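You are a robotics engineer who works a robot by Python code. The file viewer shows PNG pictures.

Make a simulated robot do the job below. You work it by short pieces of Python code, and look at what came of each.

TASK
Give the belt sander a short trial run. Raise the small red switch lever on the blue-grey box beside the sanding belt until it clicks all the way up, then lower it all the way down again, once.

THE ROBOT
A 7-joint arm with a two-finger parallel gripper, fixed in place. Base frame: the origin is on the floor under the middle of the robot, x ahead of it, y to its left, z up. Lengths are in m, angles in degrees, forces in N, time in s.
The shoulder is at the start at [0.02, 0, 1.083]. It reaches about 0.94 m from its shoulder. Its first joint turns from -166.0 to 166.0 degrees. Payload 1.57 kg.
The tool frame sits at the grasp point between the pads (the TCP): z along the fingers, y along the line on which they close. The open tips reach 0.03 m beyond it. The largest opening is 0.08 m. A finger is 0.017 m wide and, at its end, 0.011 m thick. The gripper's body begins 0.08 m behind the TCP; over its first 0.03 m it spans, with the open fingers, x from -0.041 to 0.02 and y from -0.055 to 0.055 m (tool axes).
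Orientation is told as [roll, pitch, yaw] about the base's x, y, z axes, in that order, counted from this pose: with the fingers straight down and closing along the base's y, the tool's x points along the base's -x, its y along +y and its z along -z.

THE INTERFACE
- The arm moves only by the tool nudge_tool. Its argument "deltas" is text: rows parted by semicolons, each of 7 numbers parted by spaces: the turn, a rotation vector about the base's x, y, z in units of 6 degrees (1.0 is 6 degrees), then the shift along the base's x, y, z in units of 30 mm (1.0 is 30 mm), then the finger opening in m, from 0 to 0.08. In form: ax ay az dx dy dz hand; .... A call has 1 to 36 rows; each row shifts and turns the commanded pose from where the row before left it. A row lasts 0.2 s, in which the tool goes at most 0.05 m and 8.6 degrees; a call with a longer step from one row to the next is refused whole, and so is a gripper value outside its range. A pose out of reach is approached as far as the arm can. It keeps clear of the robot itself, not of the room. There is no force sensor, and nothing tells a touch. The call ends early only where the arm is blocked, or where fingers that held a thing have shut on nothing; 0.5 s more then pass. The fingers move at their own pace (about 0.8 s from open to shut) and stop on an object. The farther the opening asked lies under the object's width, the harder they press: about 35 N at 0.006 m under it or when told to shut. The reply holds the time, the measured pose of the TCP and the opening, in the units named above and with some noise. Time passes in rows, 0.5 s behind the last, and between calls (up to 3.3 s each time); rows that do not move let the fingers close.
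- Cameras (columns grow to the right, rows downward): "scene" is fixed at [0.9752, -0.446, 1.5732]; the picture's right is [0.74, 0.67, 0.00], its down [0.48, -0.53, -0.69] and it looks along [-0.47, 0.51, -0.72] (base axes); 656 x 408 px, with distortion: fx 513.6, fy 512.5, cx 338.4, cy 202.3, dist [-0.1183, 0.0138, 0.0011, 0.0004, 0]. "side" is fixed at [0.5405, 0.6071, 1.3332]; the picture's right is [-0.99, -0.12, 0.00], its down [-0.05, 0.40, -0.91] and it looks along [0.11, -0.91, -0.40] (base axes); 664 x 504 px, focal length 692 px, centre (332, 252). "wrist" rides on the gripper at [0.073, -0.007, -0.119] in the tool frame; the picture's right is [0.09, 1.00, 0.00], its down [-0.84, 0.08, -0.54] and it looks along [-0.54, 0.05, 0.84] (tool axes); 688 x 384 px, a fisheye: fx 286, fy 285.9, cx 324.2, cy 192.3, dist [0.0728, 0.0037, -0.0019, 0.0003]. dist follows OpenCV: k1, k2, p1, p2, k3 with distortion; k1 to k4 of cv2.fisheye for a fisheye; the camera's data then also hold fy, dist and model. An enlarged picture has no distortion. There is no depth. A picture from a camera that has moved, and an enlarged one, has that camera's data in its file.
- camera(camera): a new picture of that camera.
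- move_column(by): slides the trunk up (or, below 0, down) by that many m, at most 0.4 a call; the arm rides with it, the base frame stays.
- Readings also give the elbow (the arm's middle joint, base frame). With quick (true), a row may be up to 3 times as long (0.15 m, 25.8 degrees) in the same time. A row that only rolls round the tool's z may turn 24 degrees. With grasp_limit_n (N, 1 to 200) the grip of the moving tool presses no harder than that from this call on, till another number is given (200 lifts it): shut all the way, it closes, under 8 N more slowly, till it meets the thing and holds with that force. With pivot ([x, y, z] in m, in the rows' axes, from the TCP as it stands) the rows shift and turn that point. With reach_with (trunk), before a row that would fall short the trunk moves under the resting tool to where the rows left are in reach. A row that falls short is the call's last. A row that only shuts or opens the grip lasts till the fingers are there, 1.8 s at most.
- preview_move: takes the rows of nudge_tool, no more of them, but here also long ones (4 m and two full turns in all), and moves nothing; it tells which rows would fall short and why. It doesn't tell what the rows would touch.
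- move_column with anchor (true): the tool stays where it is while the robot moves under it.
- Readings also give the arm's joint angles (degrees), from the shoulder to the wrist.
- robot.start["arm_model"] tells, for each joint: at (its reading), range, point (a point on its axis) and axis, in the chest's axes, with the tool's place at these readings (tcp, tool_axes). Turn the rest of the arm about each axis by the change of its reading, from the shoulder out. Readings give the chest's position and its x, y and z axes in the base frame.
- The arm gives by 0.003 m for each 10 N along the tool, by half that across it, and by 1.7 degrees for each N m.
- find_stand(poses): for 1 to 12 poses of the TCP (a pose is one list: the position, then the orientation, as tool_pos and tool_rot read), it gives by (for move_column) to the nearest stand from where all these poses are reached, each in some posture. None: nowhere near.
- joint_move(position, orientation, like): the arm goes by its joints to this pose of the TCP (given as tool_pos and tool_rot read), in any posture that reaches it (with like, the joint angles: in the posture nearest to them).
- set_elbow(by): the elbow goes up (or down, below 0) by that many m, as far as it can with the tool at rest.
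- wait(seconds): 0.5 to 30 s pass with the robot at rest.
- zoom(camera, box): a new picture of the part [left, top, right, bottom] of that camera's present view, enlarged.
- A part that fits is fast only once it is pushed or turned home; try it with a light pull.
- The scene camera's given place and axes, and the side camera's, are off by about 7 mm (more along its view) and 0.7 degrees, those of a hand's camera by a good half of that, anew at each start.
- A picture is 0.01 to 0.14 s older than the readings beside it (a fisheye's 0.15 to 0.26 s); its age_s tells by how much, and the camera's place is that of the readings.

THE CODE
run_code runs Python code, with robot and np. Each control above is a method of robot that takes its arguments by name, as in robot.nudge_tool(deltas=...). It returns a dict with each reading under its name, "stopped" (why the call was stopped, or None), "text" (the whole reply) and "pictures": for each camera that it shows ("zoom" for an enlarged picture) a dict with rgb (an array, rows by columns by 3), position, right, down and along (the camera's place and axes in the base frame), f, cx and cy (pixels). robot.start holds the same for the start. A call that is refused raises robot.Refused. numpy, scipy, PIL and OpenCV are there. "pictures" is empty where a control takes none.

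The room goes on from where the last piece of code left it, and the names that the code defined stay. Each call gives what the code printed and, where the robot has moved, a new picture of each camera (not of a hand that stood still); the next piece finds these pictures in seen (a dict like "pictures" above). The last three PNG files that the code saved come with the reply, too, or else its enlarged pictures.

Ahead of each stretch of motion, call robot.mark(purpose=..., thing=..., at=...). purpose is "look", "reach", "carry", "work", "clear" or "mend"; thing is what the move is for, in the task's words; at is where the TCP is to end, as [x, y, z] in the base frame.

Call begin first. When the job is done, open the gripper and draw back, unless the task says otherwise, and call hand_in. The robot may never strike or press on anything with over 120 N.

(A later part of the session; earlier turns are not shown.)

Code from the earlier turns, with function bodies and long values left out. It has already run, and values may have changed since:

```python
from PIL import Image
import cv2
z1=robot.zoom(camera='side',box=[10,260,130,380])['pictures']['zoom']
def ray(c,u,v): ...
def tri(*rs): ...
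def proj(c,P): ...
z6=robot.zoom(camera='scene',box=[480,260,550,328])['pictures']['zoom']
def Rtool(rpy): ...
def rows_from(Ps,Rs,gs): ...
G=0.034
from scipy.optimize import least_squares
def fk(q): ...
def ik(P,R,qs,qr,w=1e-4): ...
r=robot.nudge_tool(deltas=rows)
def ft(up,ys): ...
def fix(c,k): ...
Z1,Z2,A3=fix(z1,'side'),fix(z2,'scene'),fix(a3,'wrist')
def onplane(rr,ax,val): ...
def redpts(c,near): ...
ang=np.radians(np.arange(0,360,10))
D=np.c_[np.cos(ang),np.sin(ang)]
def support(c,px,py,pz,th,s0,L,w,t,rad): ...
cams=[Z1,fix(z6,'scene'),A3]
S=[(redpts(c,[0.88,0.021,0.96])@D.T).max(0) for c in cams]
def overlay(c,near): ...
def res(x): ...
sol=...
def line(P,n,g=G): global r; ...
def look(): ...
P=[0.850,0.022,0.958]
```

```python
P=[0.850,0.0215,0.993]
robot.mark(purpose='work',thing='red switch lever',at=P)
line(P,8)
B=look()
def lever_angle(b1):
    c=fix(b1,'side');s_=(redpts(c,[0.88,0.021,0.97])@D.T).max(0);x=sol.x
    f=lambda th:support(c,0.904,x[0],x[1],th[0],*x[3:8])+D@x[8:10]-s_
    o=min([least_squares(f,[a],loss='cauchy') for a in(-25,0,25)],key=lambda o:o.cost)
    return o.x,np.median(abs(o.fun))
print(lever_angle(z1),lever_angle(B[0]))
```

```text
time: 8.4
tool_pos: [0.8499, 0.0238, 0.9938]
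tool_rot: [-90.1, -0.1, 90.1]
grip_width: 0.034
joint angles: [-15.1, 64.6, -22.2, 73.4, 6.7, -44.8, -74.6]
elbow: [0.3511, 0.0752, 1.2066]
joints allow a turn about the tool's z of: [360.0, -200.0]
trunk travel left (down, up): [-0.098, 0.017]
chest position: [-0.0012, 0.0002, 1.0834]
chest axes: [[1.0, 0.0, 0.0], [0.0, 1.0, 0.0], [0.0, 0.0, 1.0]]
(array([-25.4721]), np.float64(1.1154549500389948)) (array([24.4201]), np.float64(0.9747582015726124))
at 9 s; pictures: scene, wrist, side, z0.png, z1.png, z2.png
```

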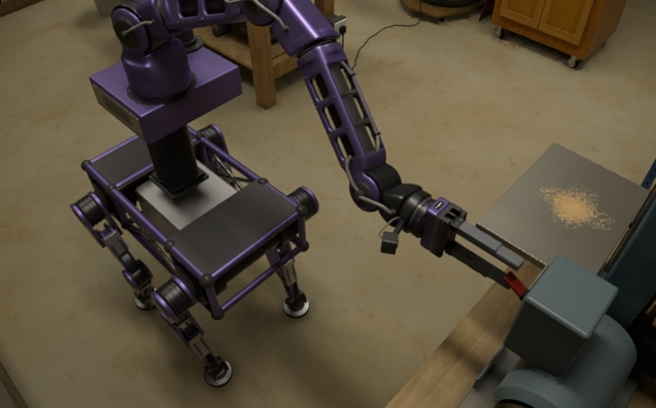

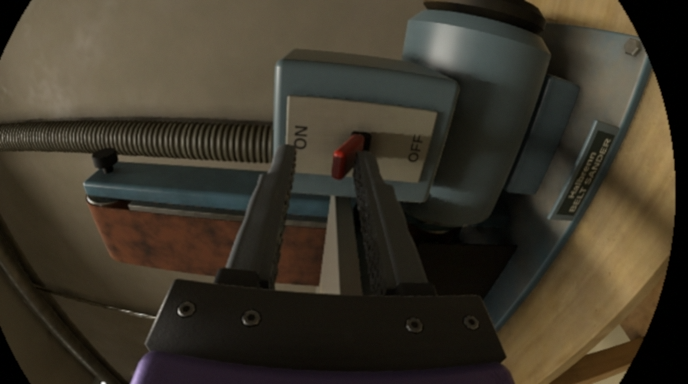

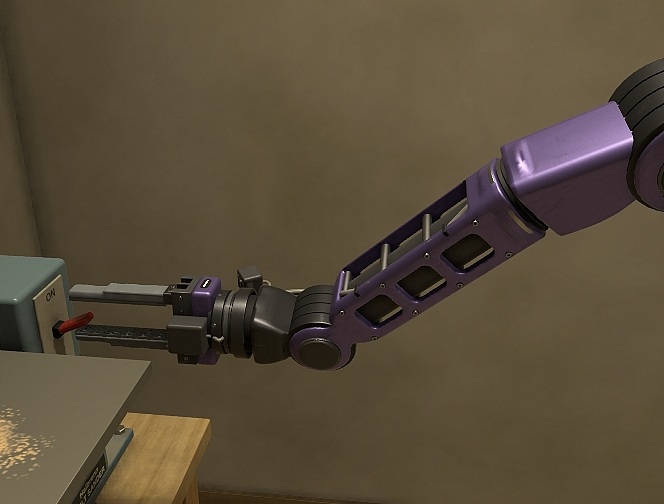

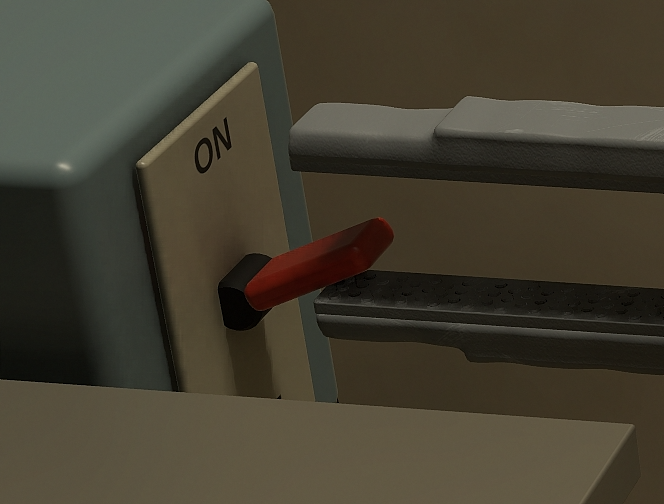

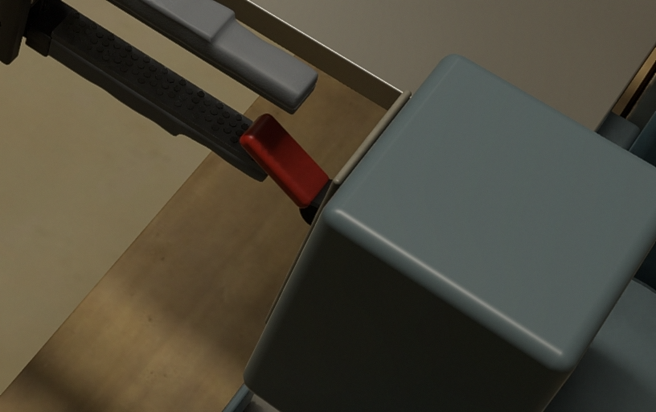

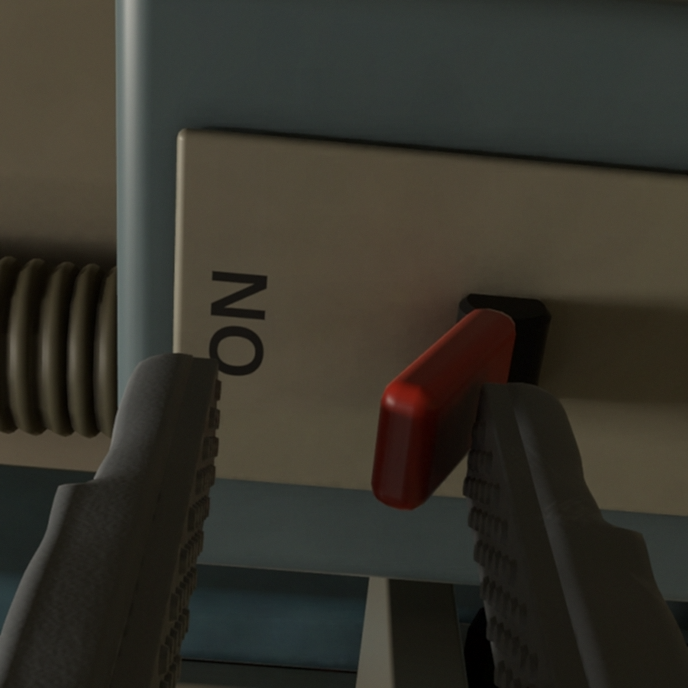

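```python
c1=robot.zoom(camera='wrist',box=[325,135,380,185])['pictures']['zoom']
c2=robot.zoom(camera='side',box=[50,305,105,345])['pictures']['zoom']
for i,z in enumerate([c1,c2]): Image.fromarray((255*(z['rgb']/255.)**0.55).astype(np.uint8)).save(f'c{i}.png')
```

```text
at 11 s; pictures: c0.png, c1.png
```

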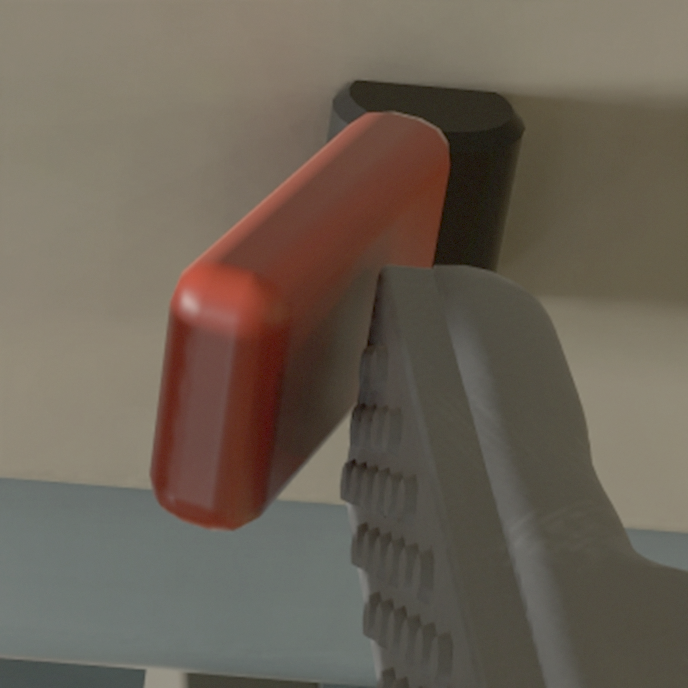

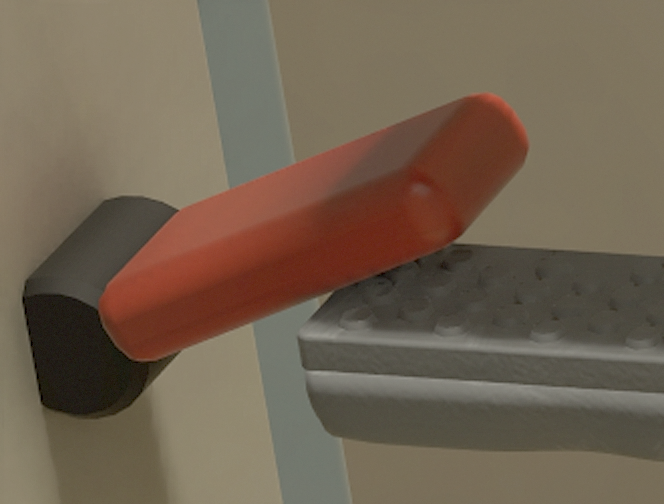

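```python
P=(np.array(r['tool_pos'])+[0,0,0.002]).tolist()
robot.mark(purpose='work',thing='red switch lever',at=P)
line(P,2)
B=look();print(lever_angle(B[0]))
```

```text
time: 11.2
tool_pos: [0.8499, 0.0238, 0.9941]
tool_rot: [-89.9, -0.1, 90.2]
grip_width: 0.0346
joint angles: [-15.1, 64.5, -22.2, 73.5, 6.6, -44.6, -74.6]
elbow: [0.3482, 0.0755, 1.2081]
joints allow a turn about the tool's z of: [360.0, -200.0]
trunk travel left (down, up): [-0.098, 0.017]
chest position: [-0.001, 0.0002, 1.0834]
chest axes: [[1.0, 0.0, -0.0003], [0.0, 1.0, 0.0], [0.0003, 0.0, 1.0]]
(array([24.5024]), np.float64(0.9834231323389844))
at 11 s; pictures: scene, wrist, side, z0.png, z1.png, z2.png
```

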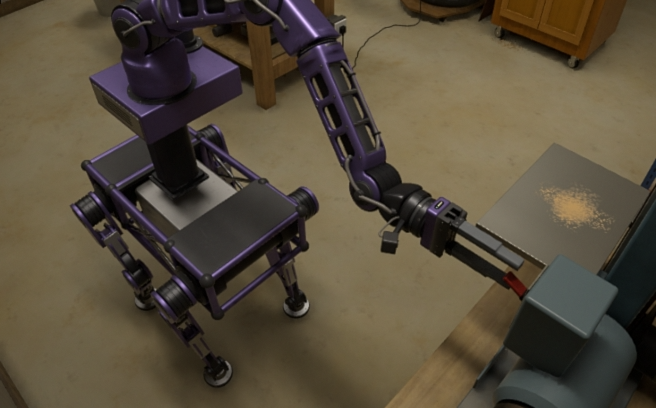

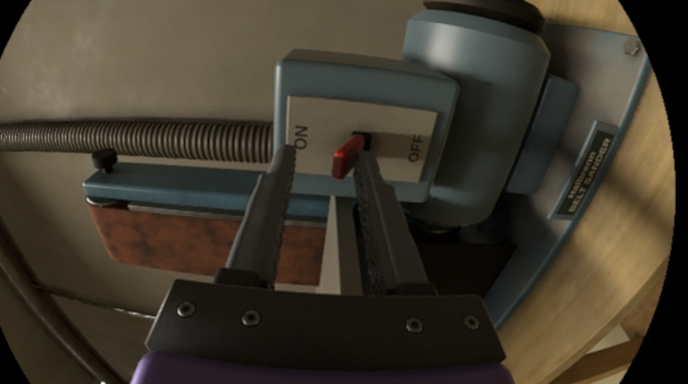

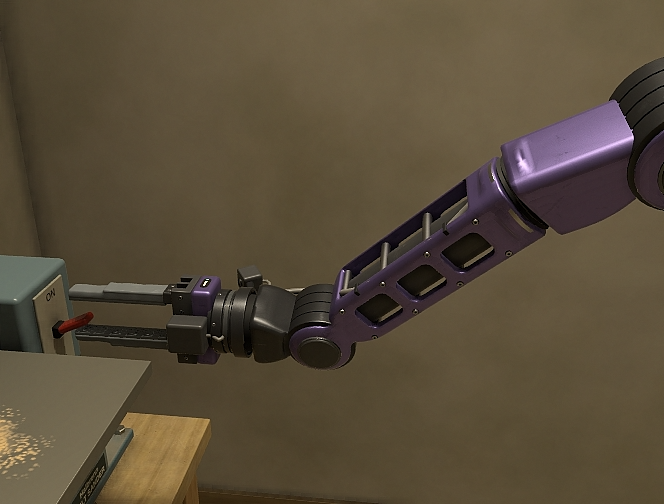

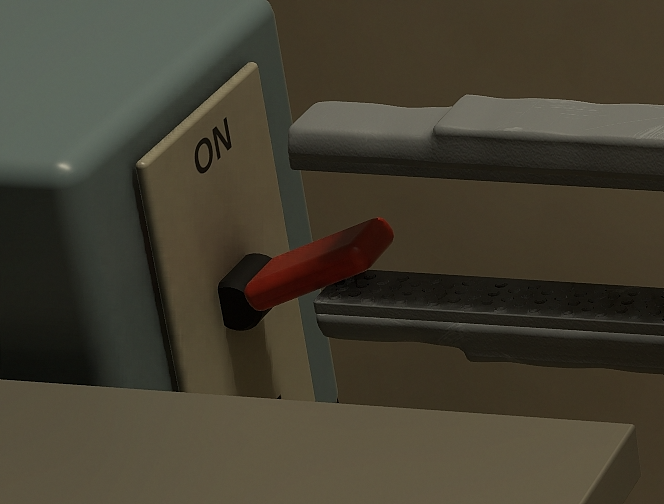

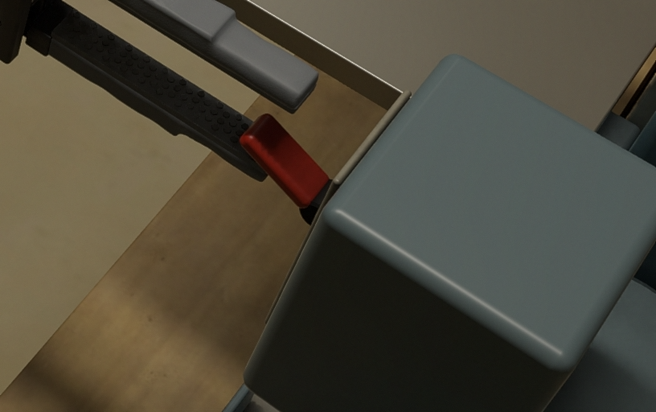

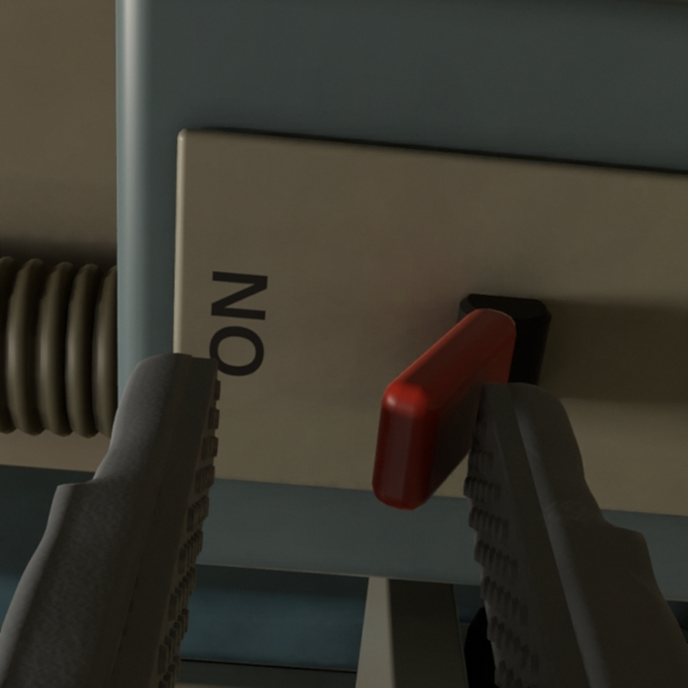

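```python
P=[0.850,0.023,0.9455]
robot.mark(purpose='work',thing='red switch lever',at=P)
line(P,9)
B=look();print(lever_angle(B[0]))
```

```text
time: 13.4
tool_pos: [0.8507, 0.0219, 0.9466]
tool_rot: [-90.2, -0.1, 90.2]
grip_width: 0.0343
joint angles: [-14.6, 70.3, -21.8, 70.5, 8.6, -47.6, -75.1]
elbow: [0.3627, 0.0745, 1.175]
joints allow a turn about the tool's z of: [360.0, -180.0]
trunk travel left (down, up): [-0.098, 0.017]
chest position: [-0.0014, 0.0002, 1.0834]
chest axes: [[1.0, 0.0, 0.0002], [0.0, 1.0, 0.0], [-0.0002, 0.0, 1.0]]
(array([-25.8413]), np.float64(1.2337930823002168))
at 14 s; pictures: scene, wrist, side, z0.png, z1.png, z2.png
```

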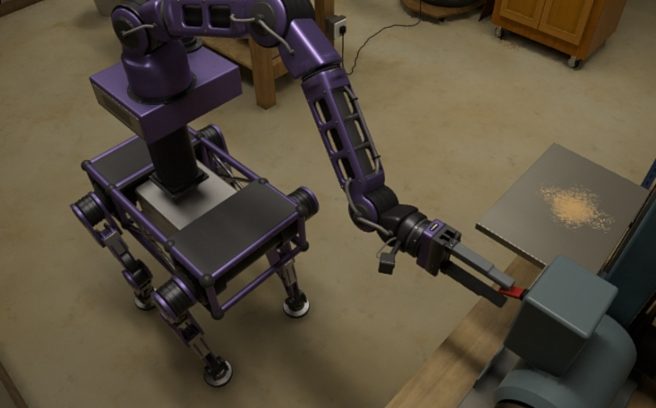

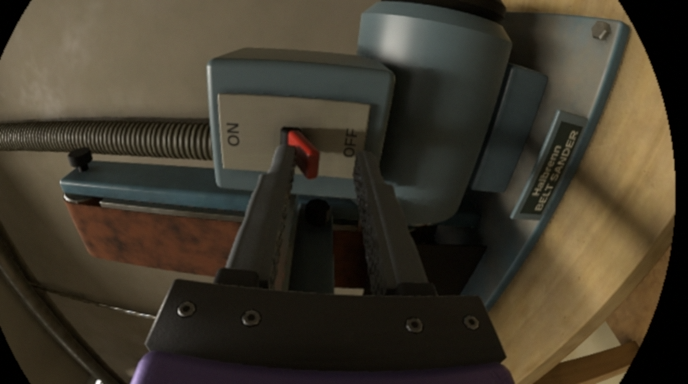

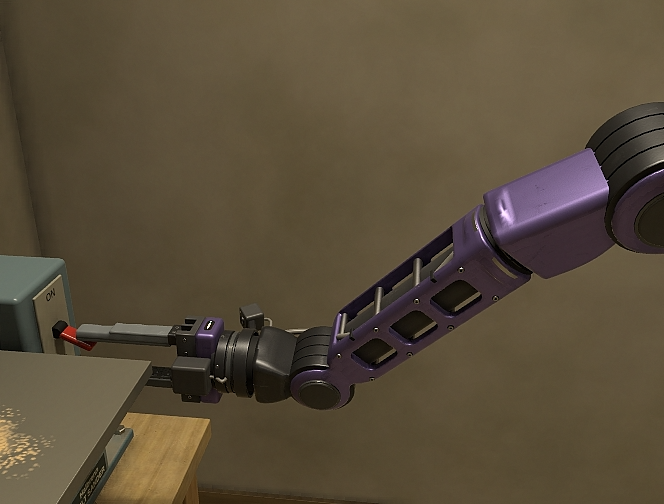

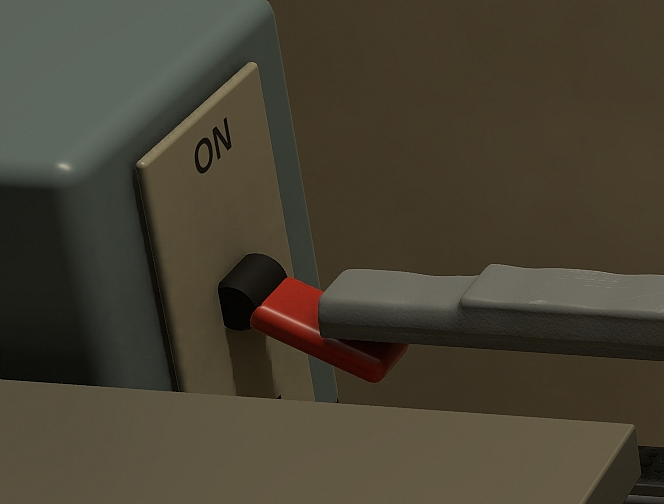

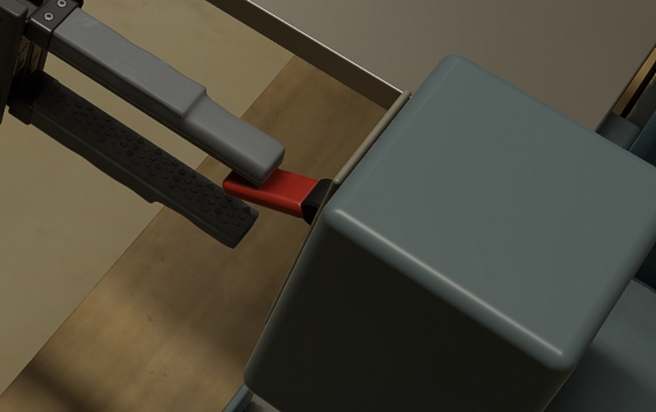

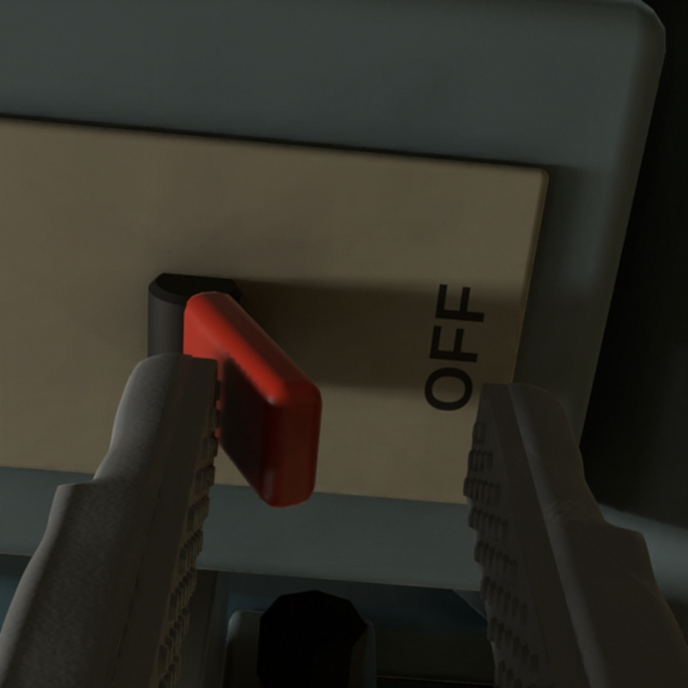

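```python
P=[0.72,0.020,0.962]
robot.mark(purpose='clear',thing='red switch lever',at=P)
line(P,8,g=[0.038,0.046,0.056,0.068,0.08,0.08,0.08,0.08])
B=look();print(lever_angle(B[0]),lever_angle(z1))
```

```text
time: 15.5
tool_pos: [0.7187, 0.0214, 0.9621]
tool_rot: [-90.1, 0.0, 90.2]
grip_width: 0.0798
joint angles: [-20.9, 55.9, -23.1, 104.9, 7.5, -66.4, -73.9]
elbow: [0.3196, 0.1, 1.2566]
joints allow a turn about the tool's z of: [360.0, -180.0]
trunk travel left (down, up): [-0.098, 0.017]
chest position: [-0.0013, 0.0002, 1.0834]
chest axes: [[1.0, 0.0, 0.0001], [0.0, 1.0, 0.0], [-0.0001, 0.0, 1.0]]
(array([-25.4654]), np.float64(0.9990404198948788)) (array([-25.4721]), np.float64(1.1154549500389948))
at 16 s; pictures: scene, wrist, side, z0.png, z1.png, z2.png
```

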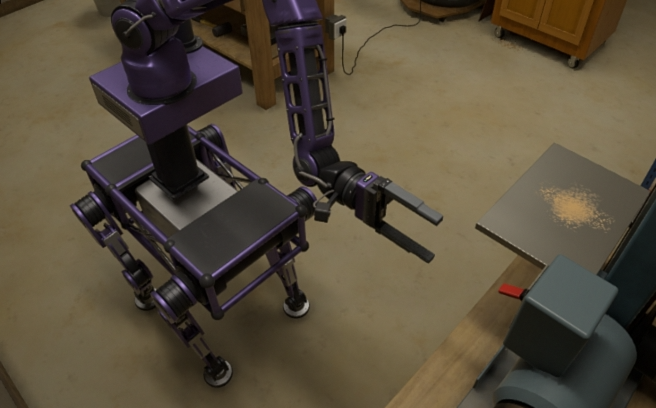

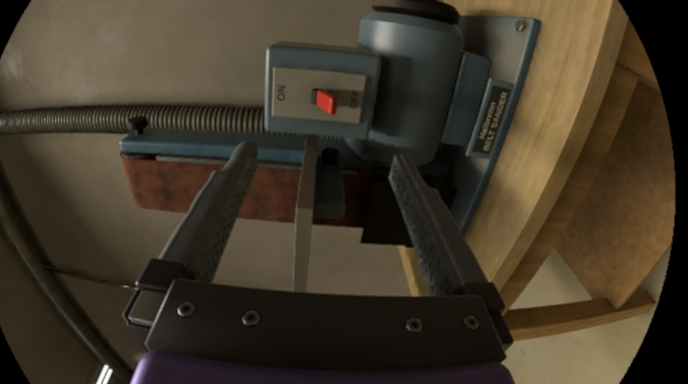

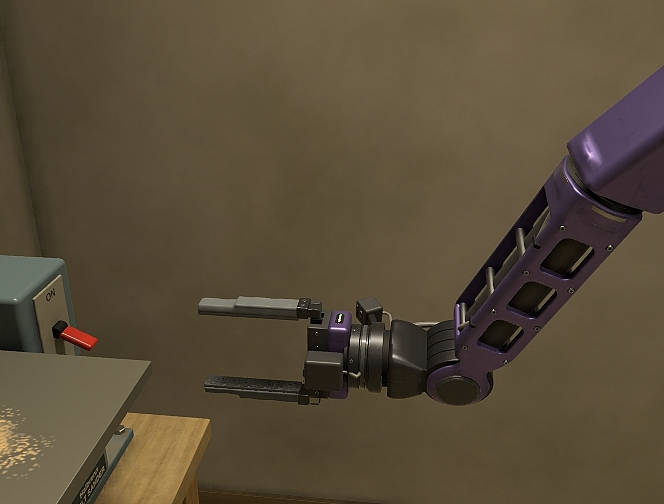

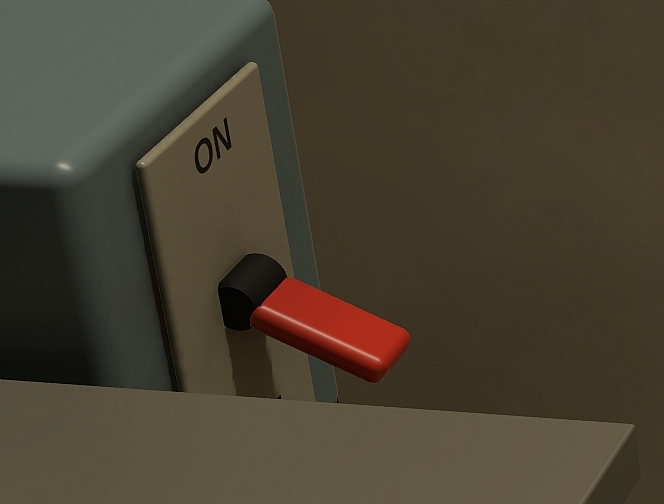

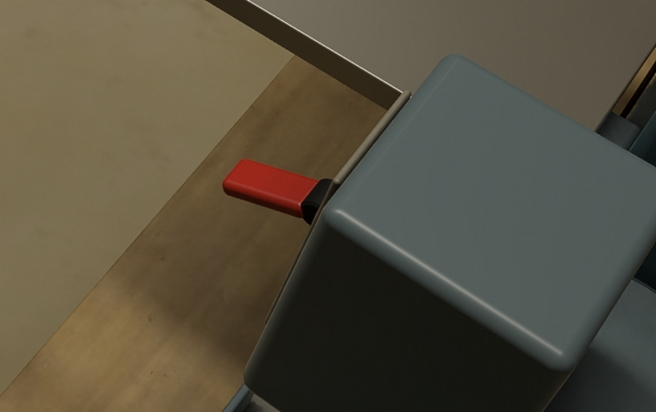

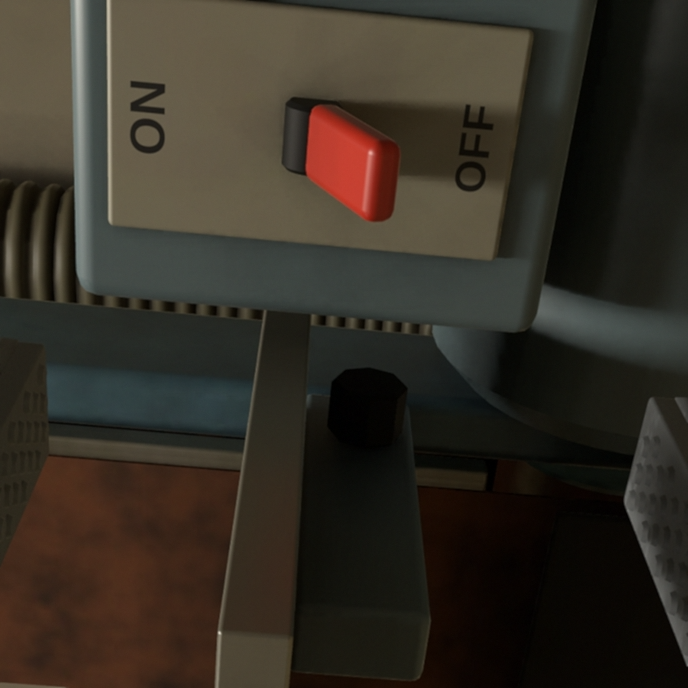

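Request:
hand_in()

```text
Handed in.
```

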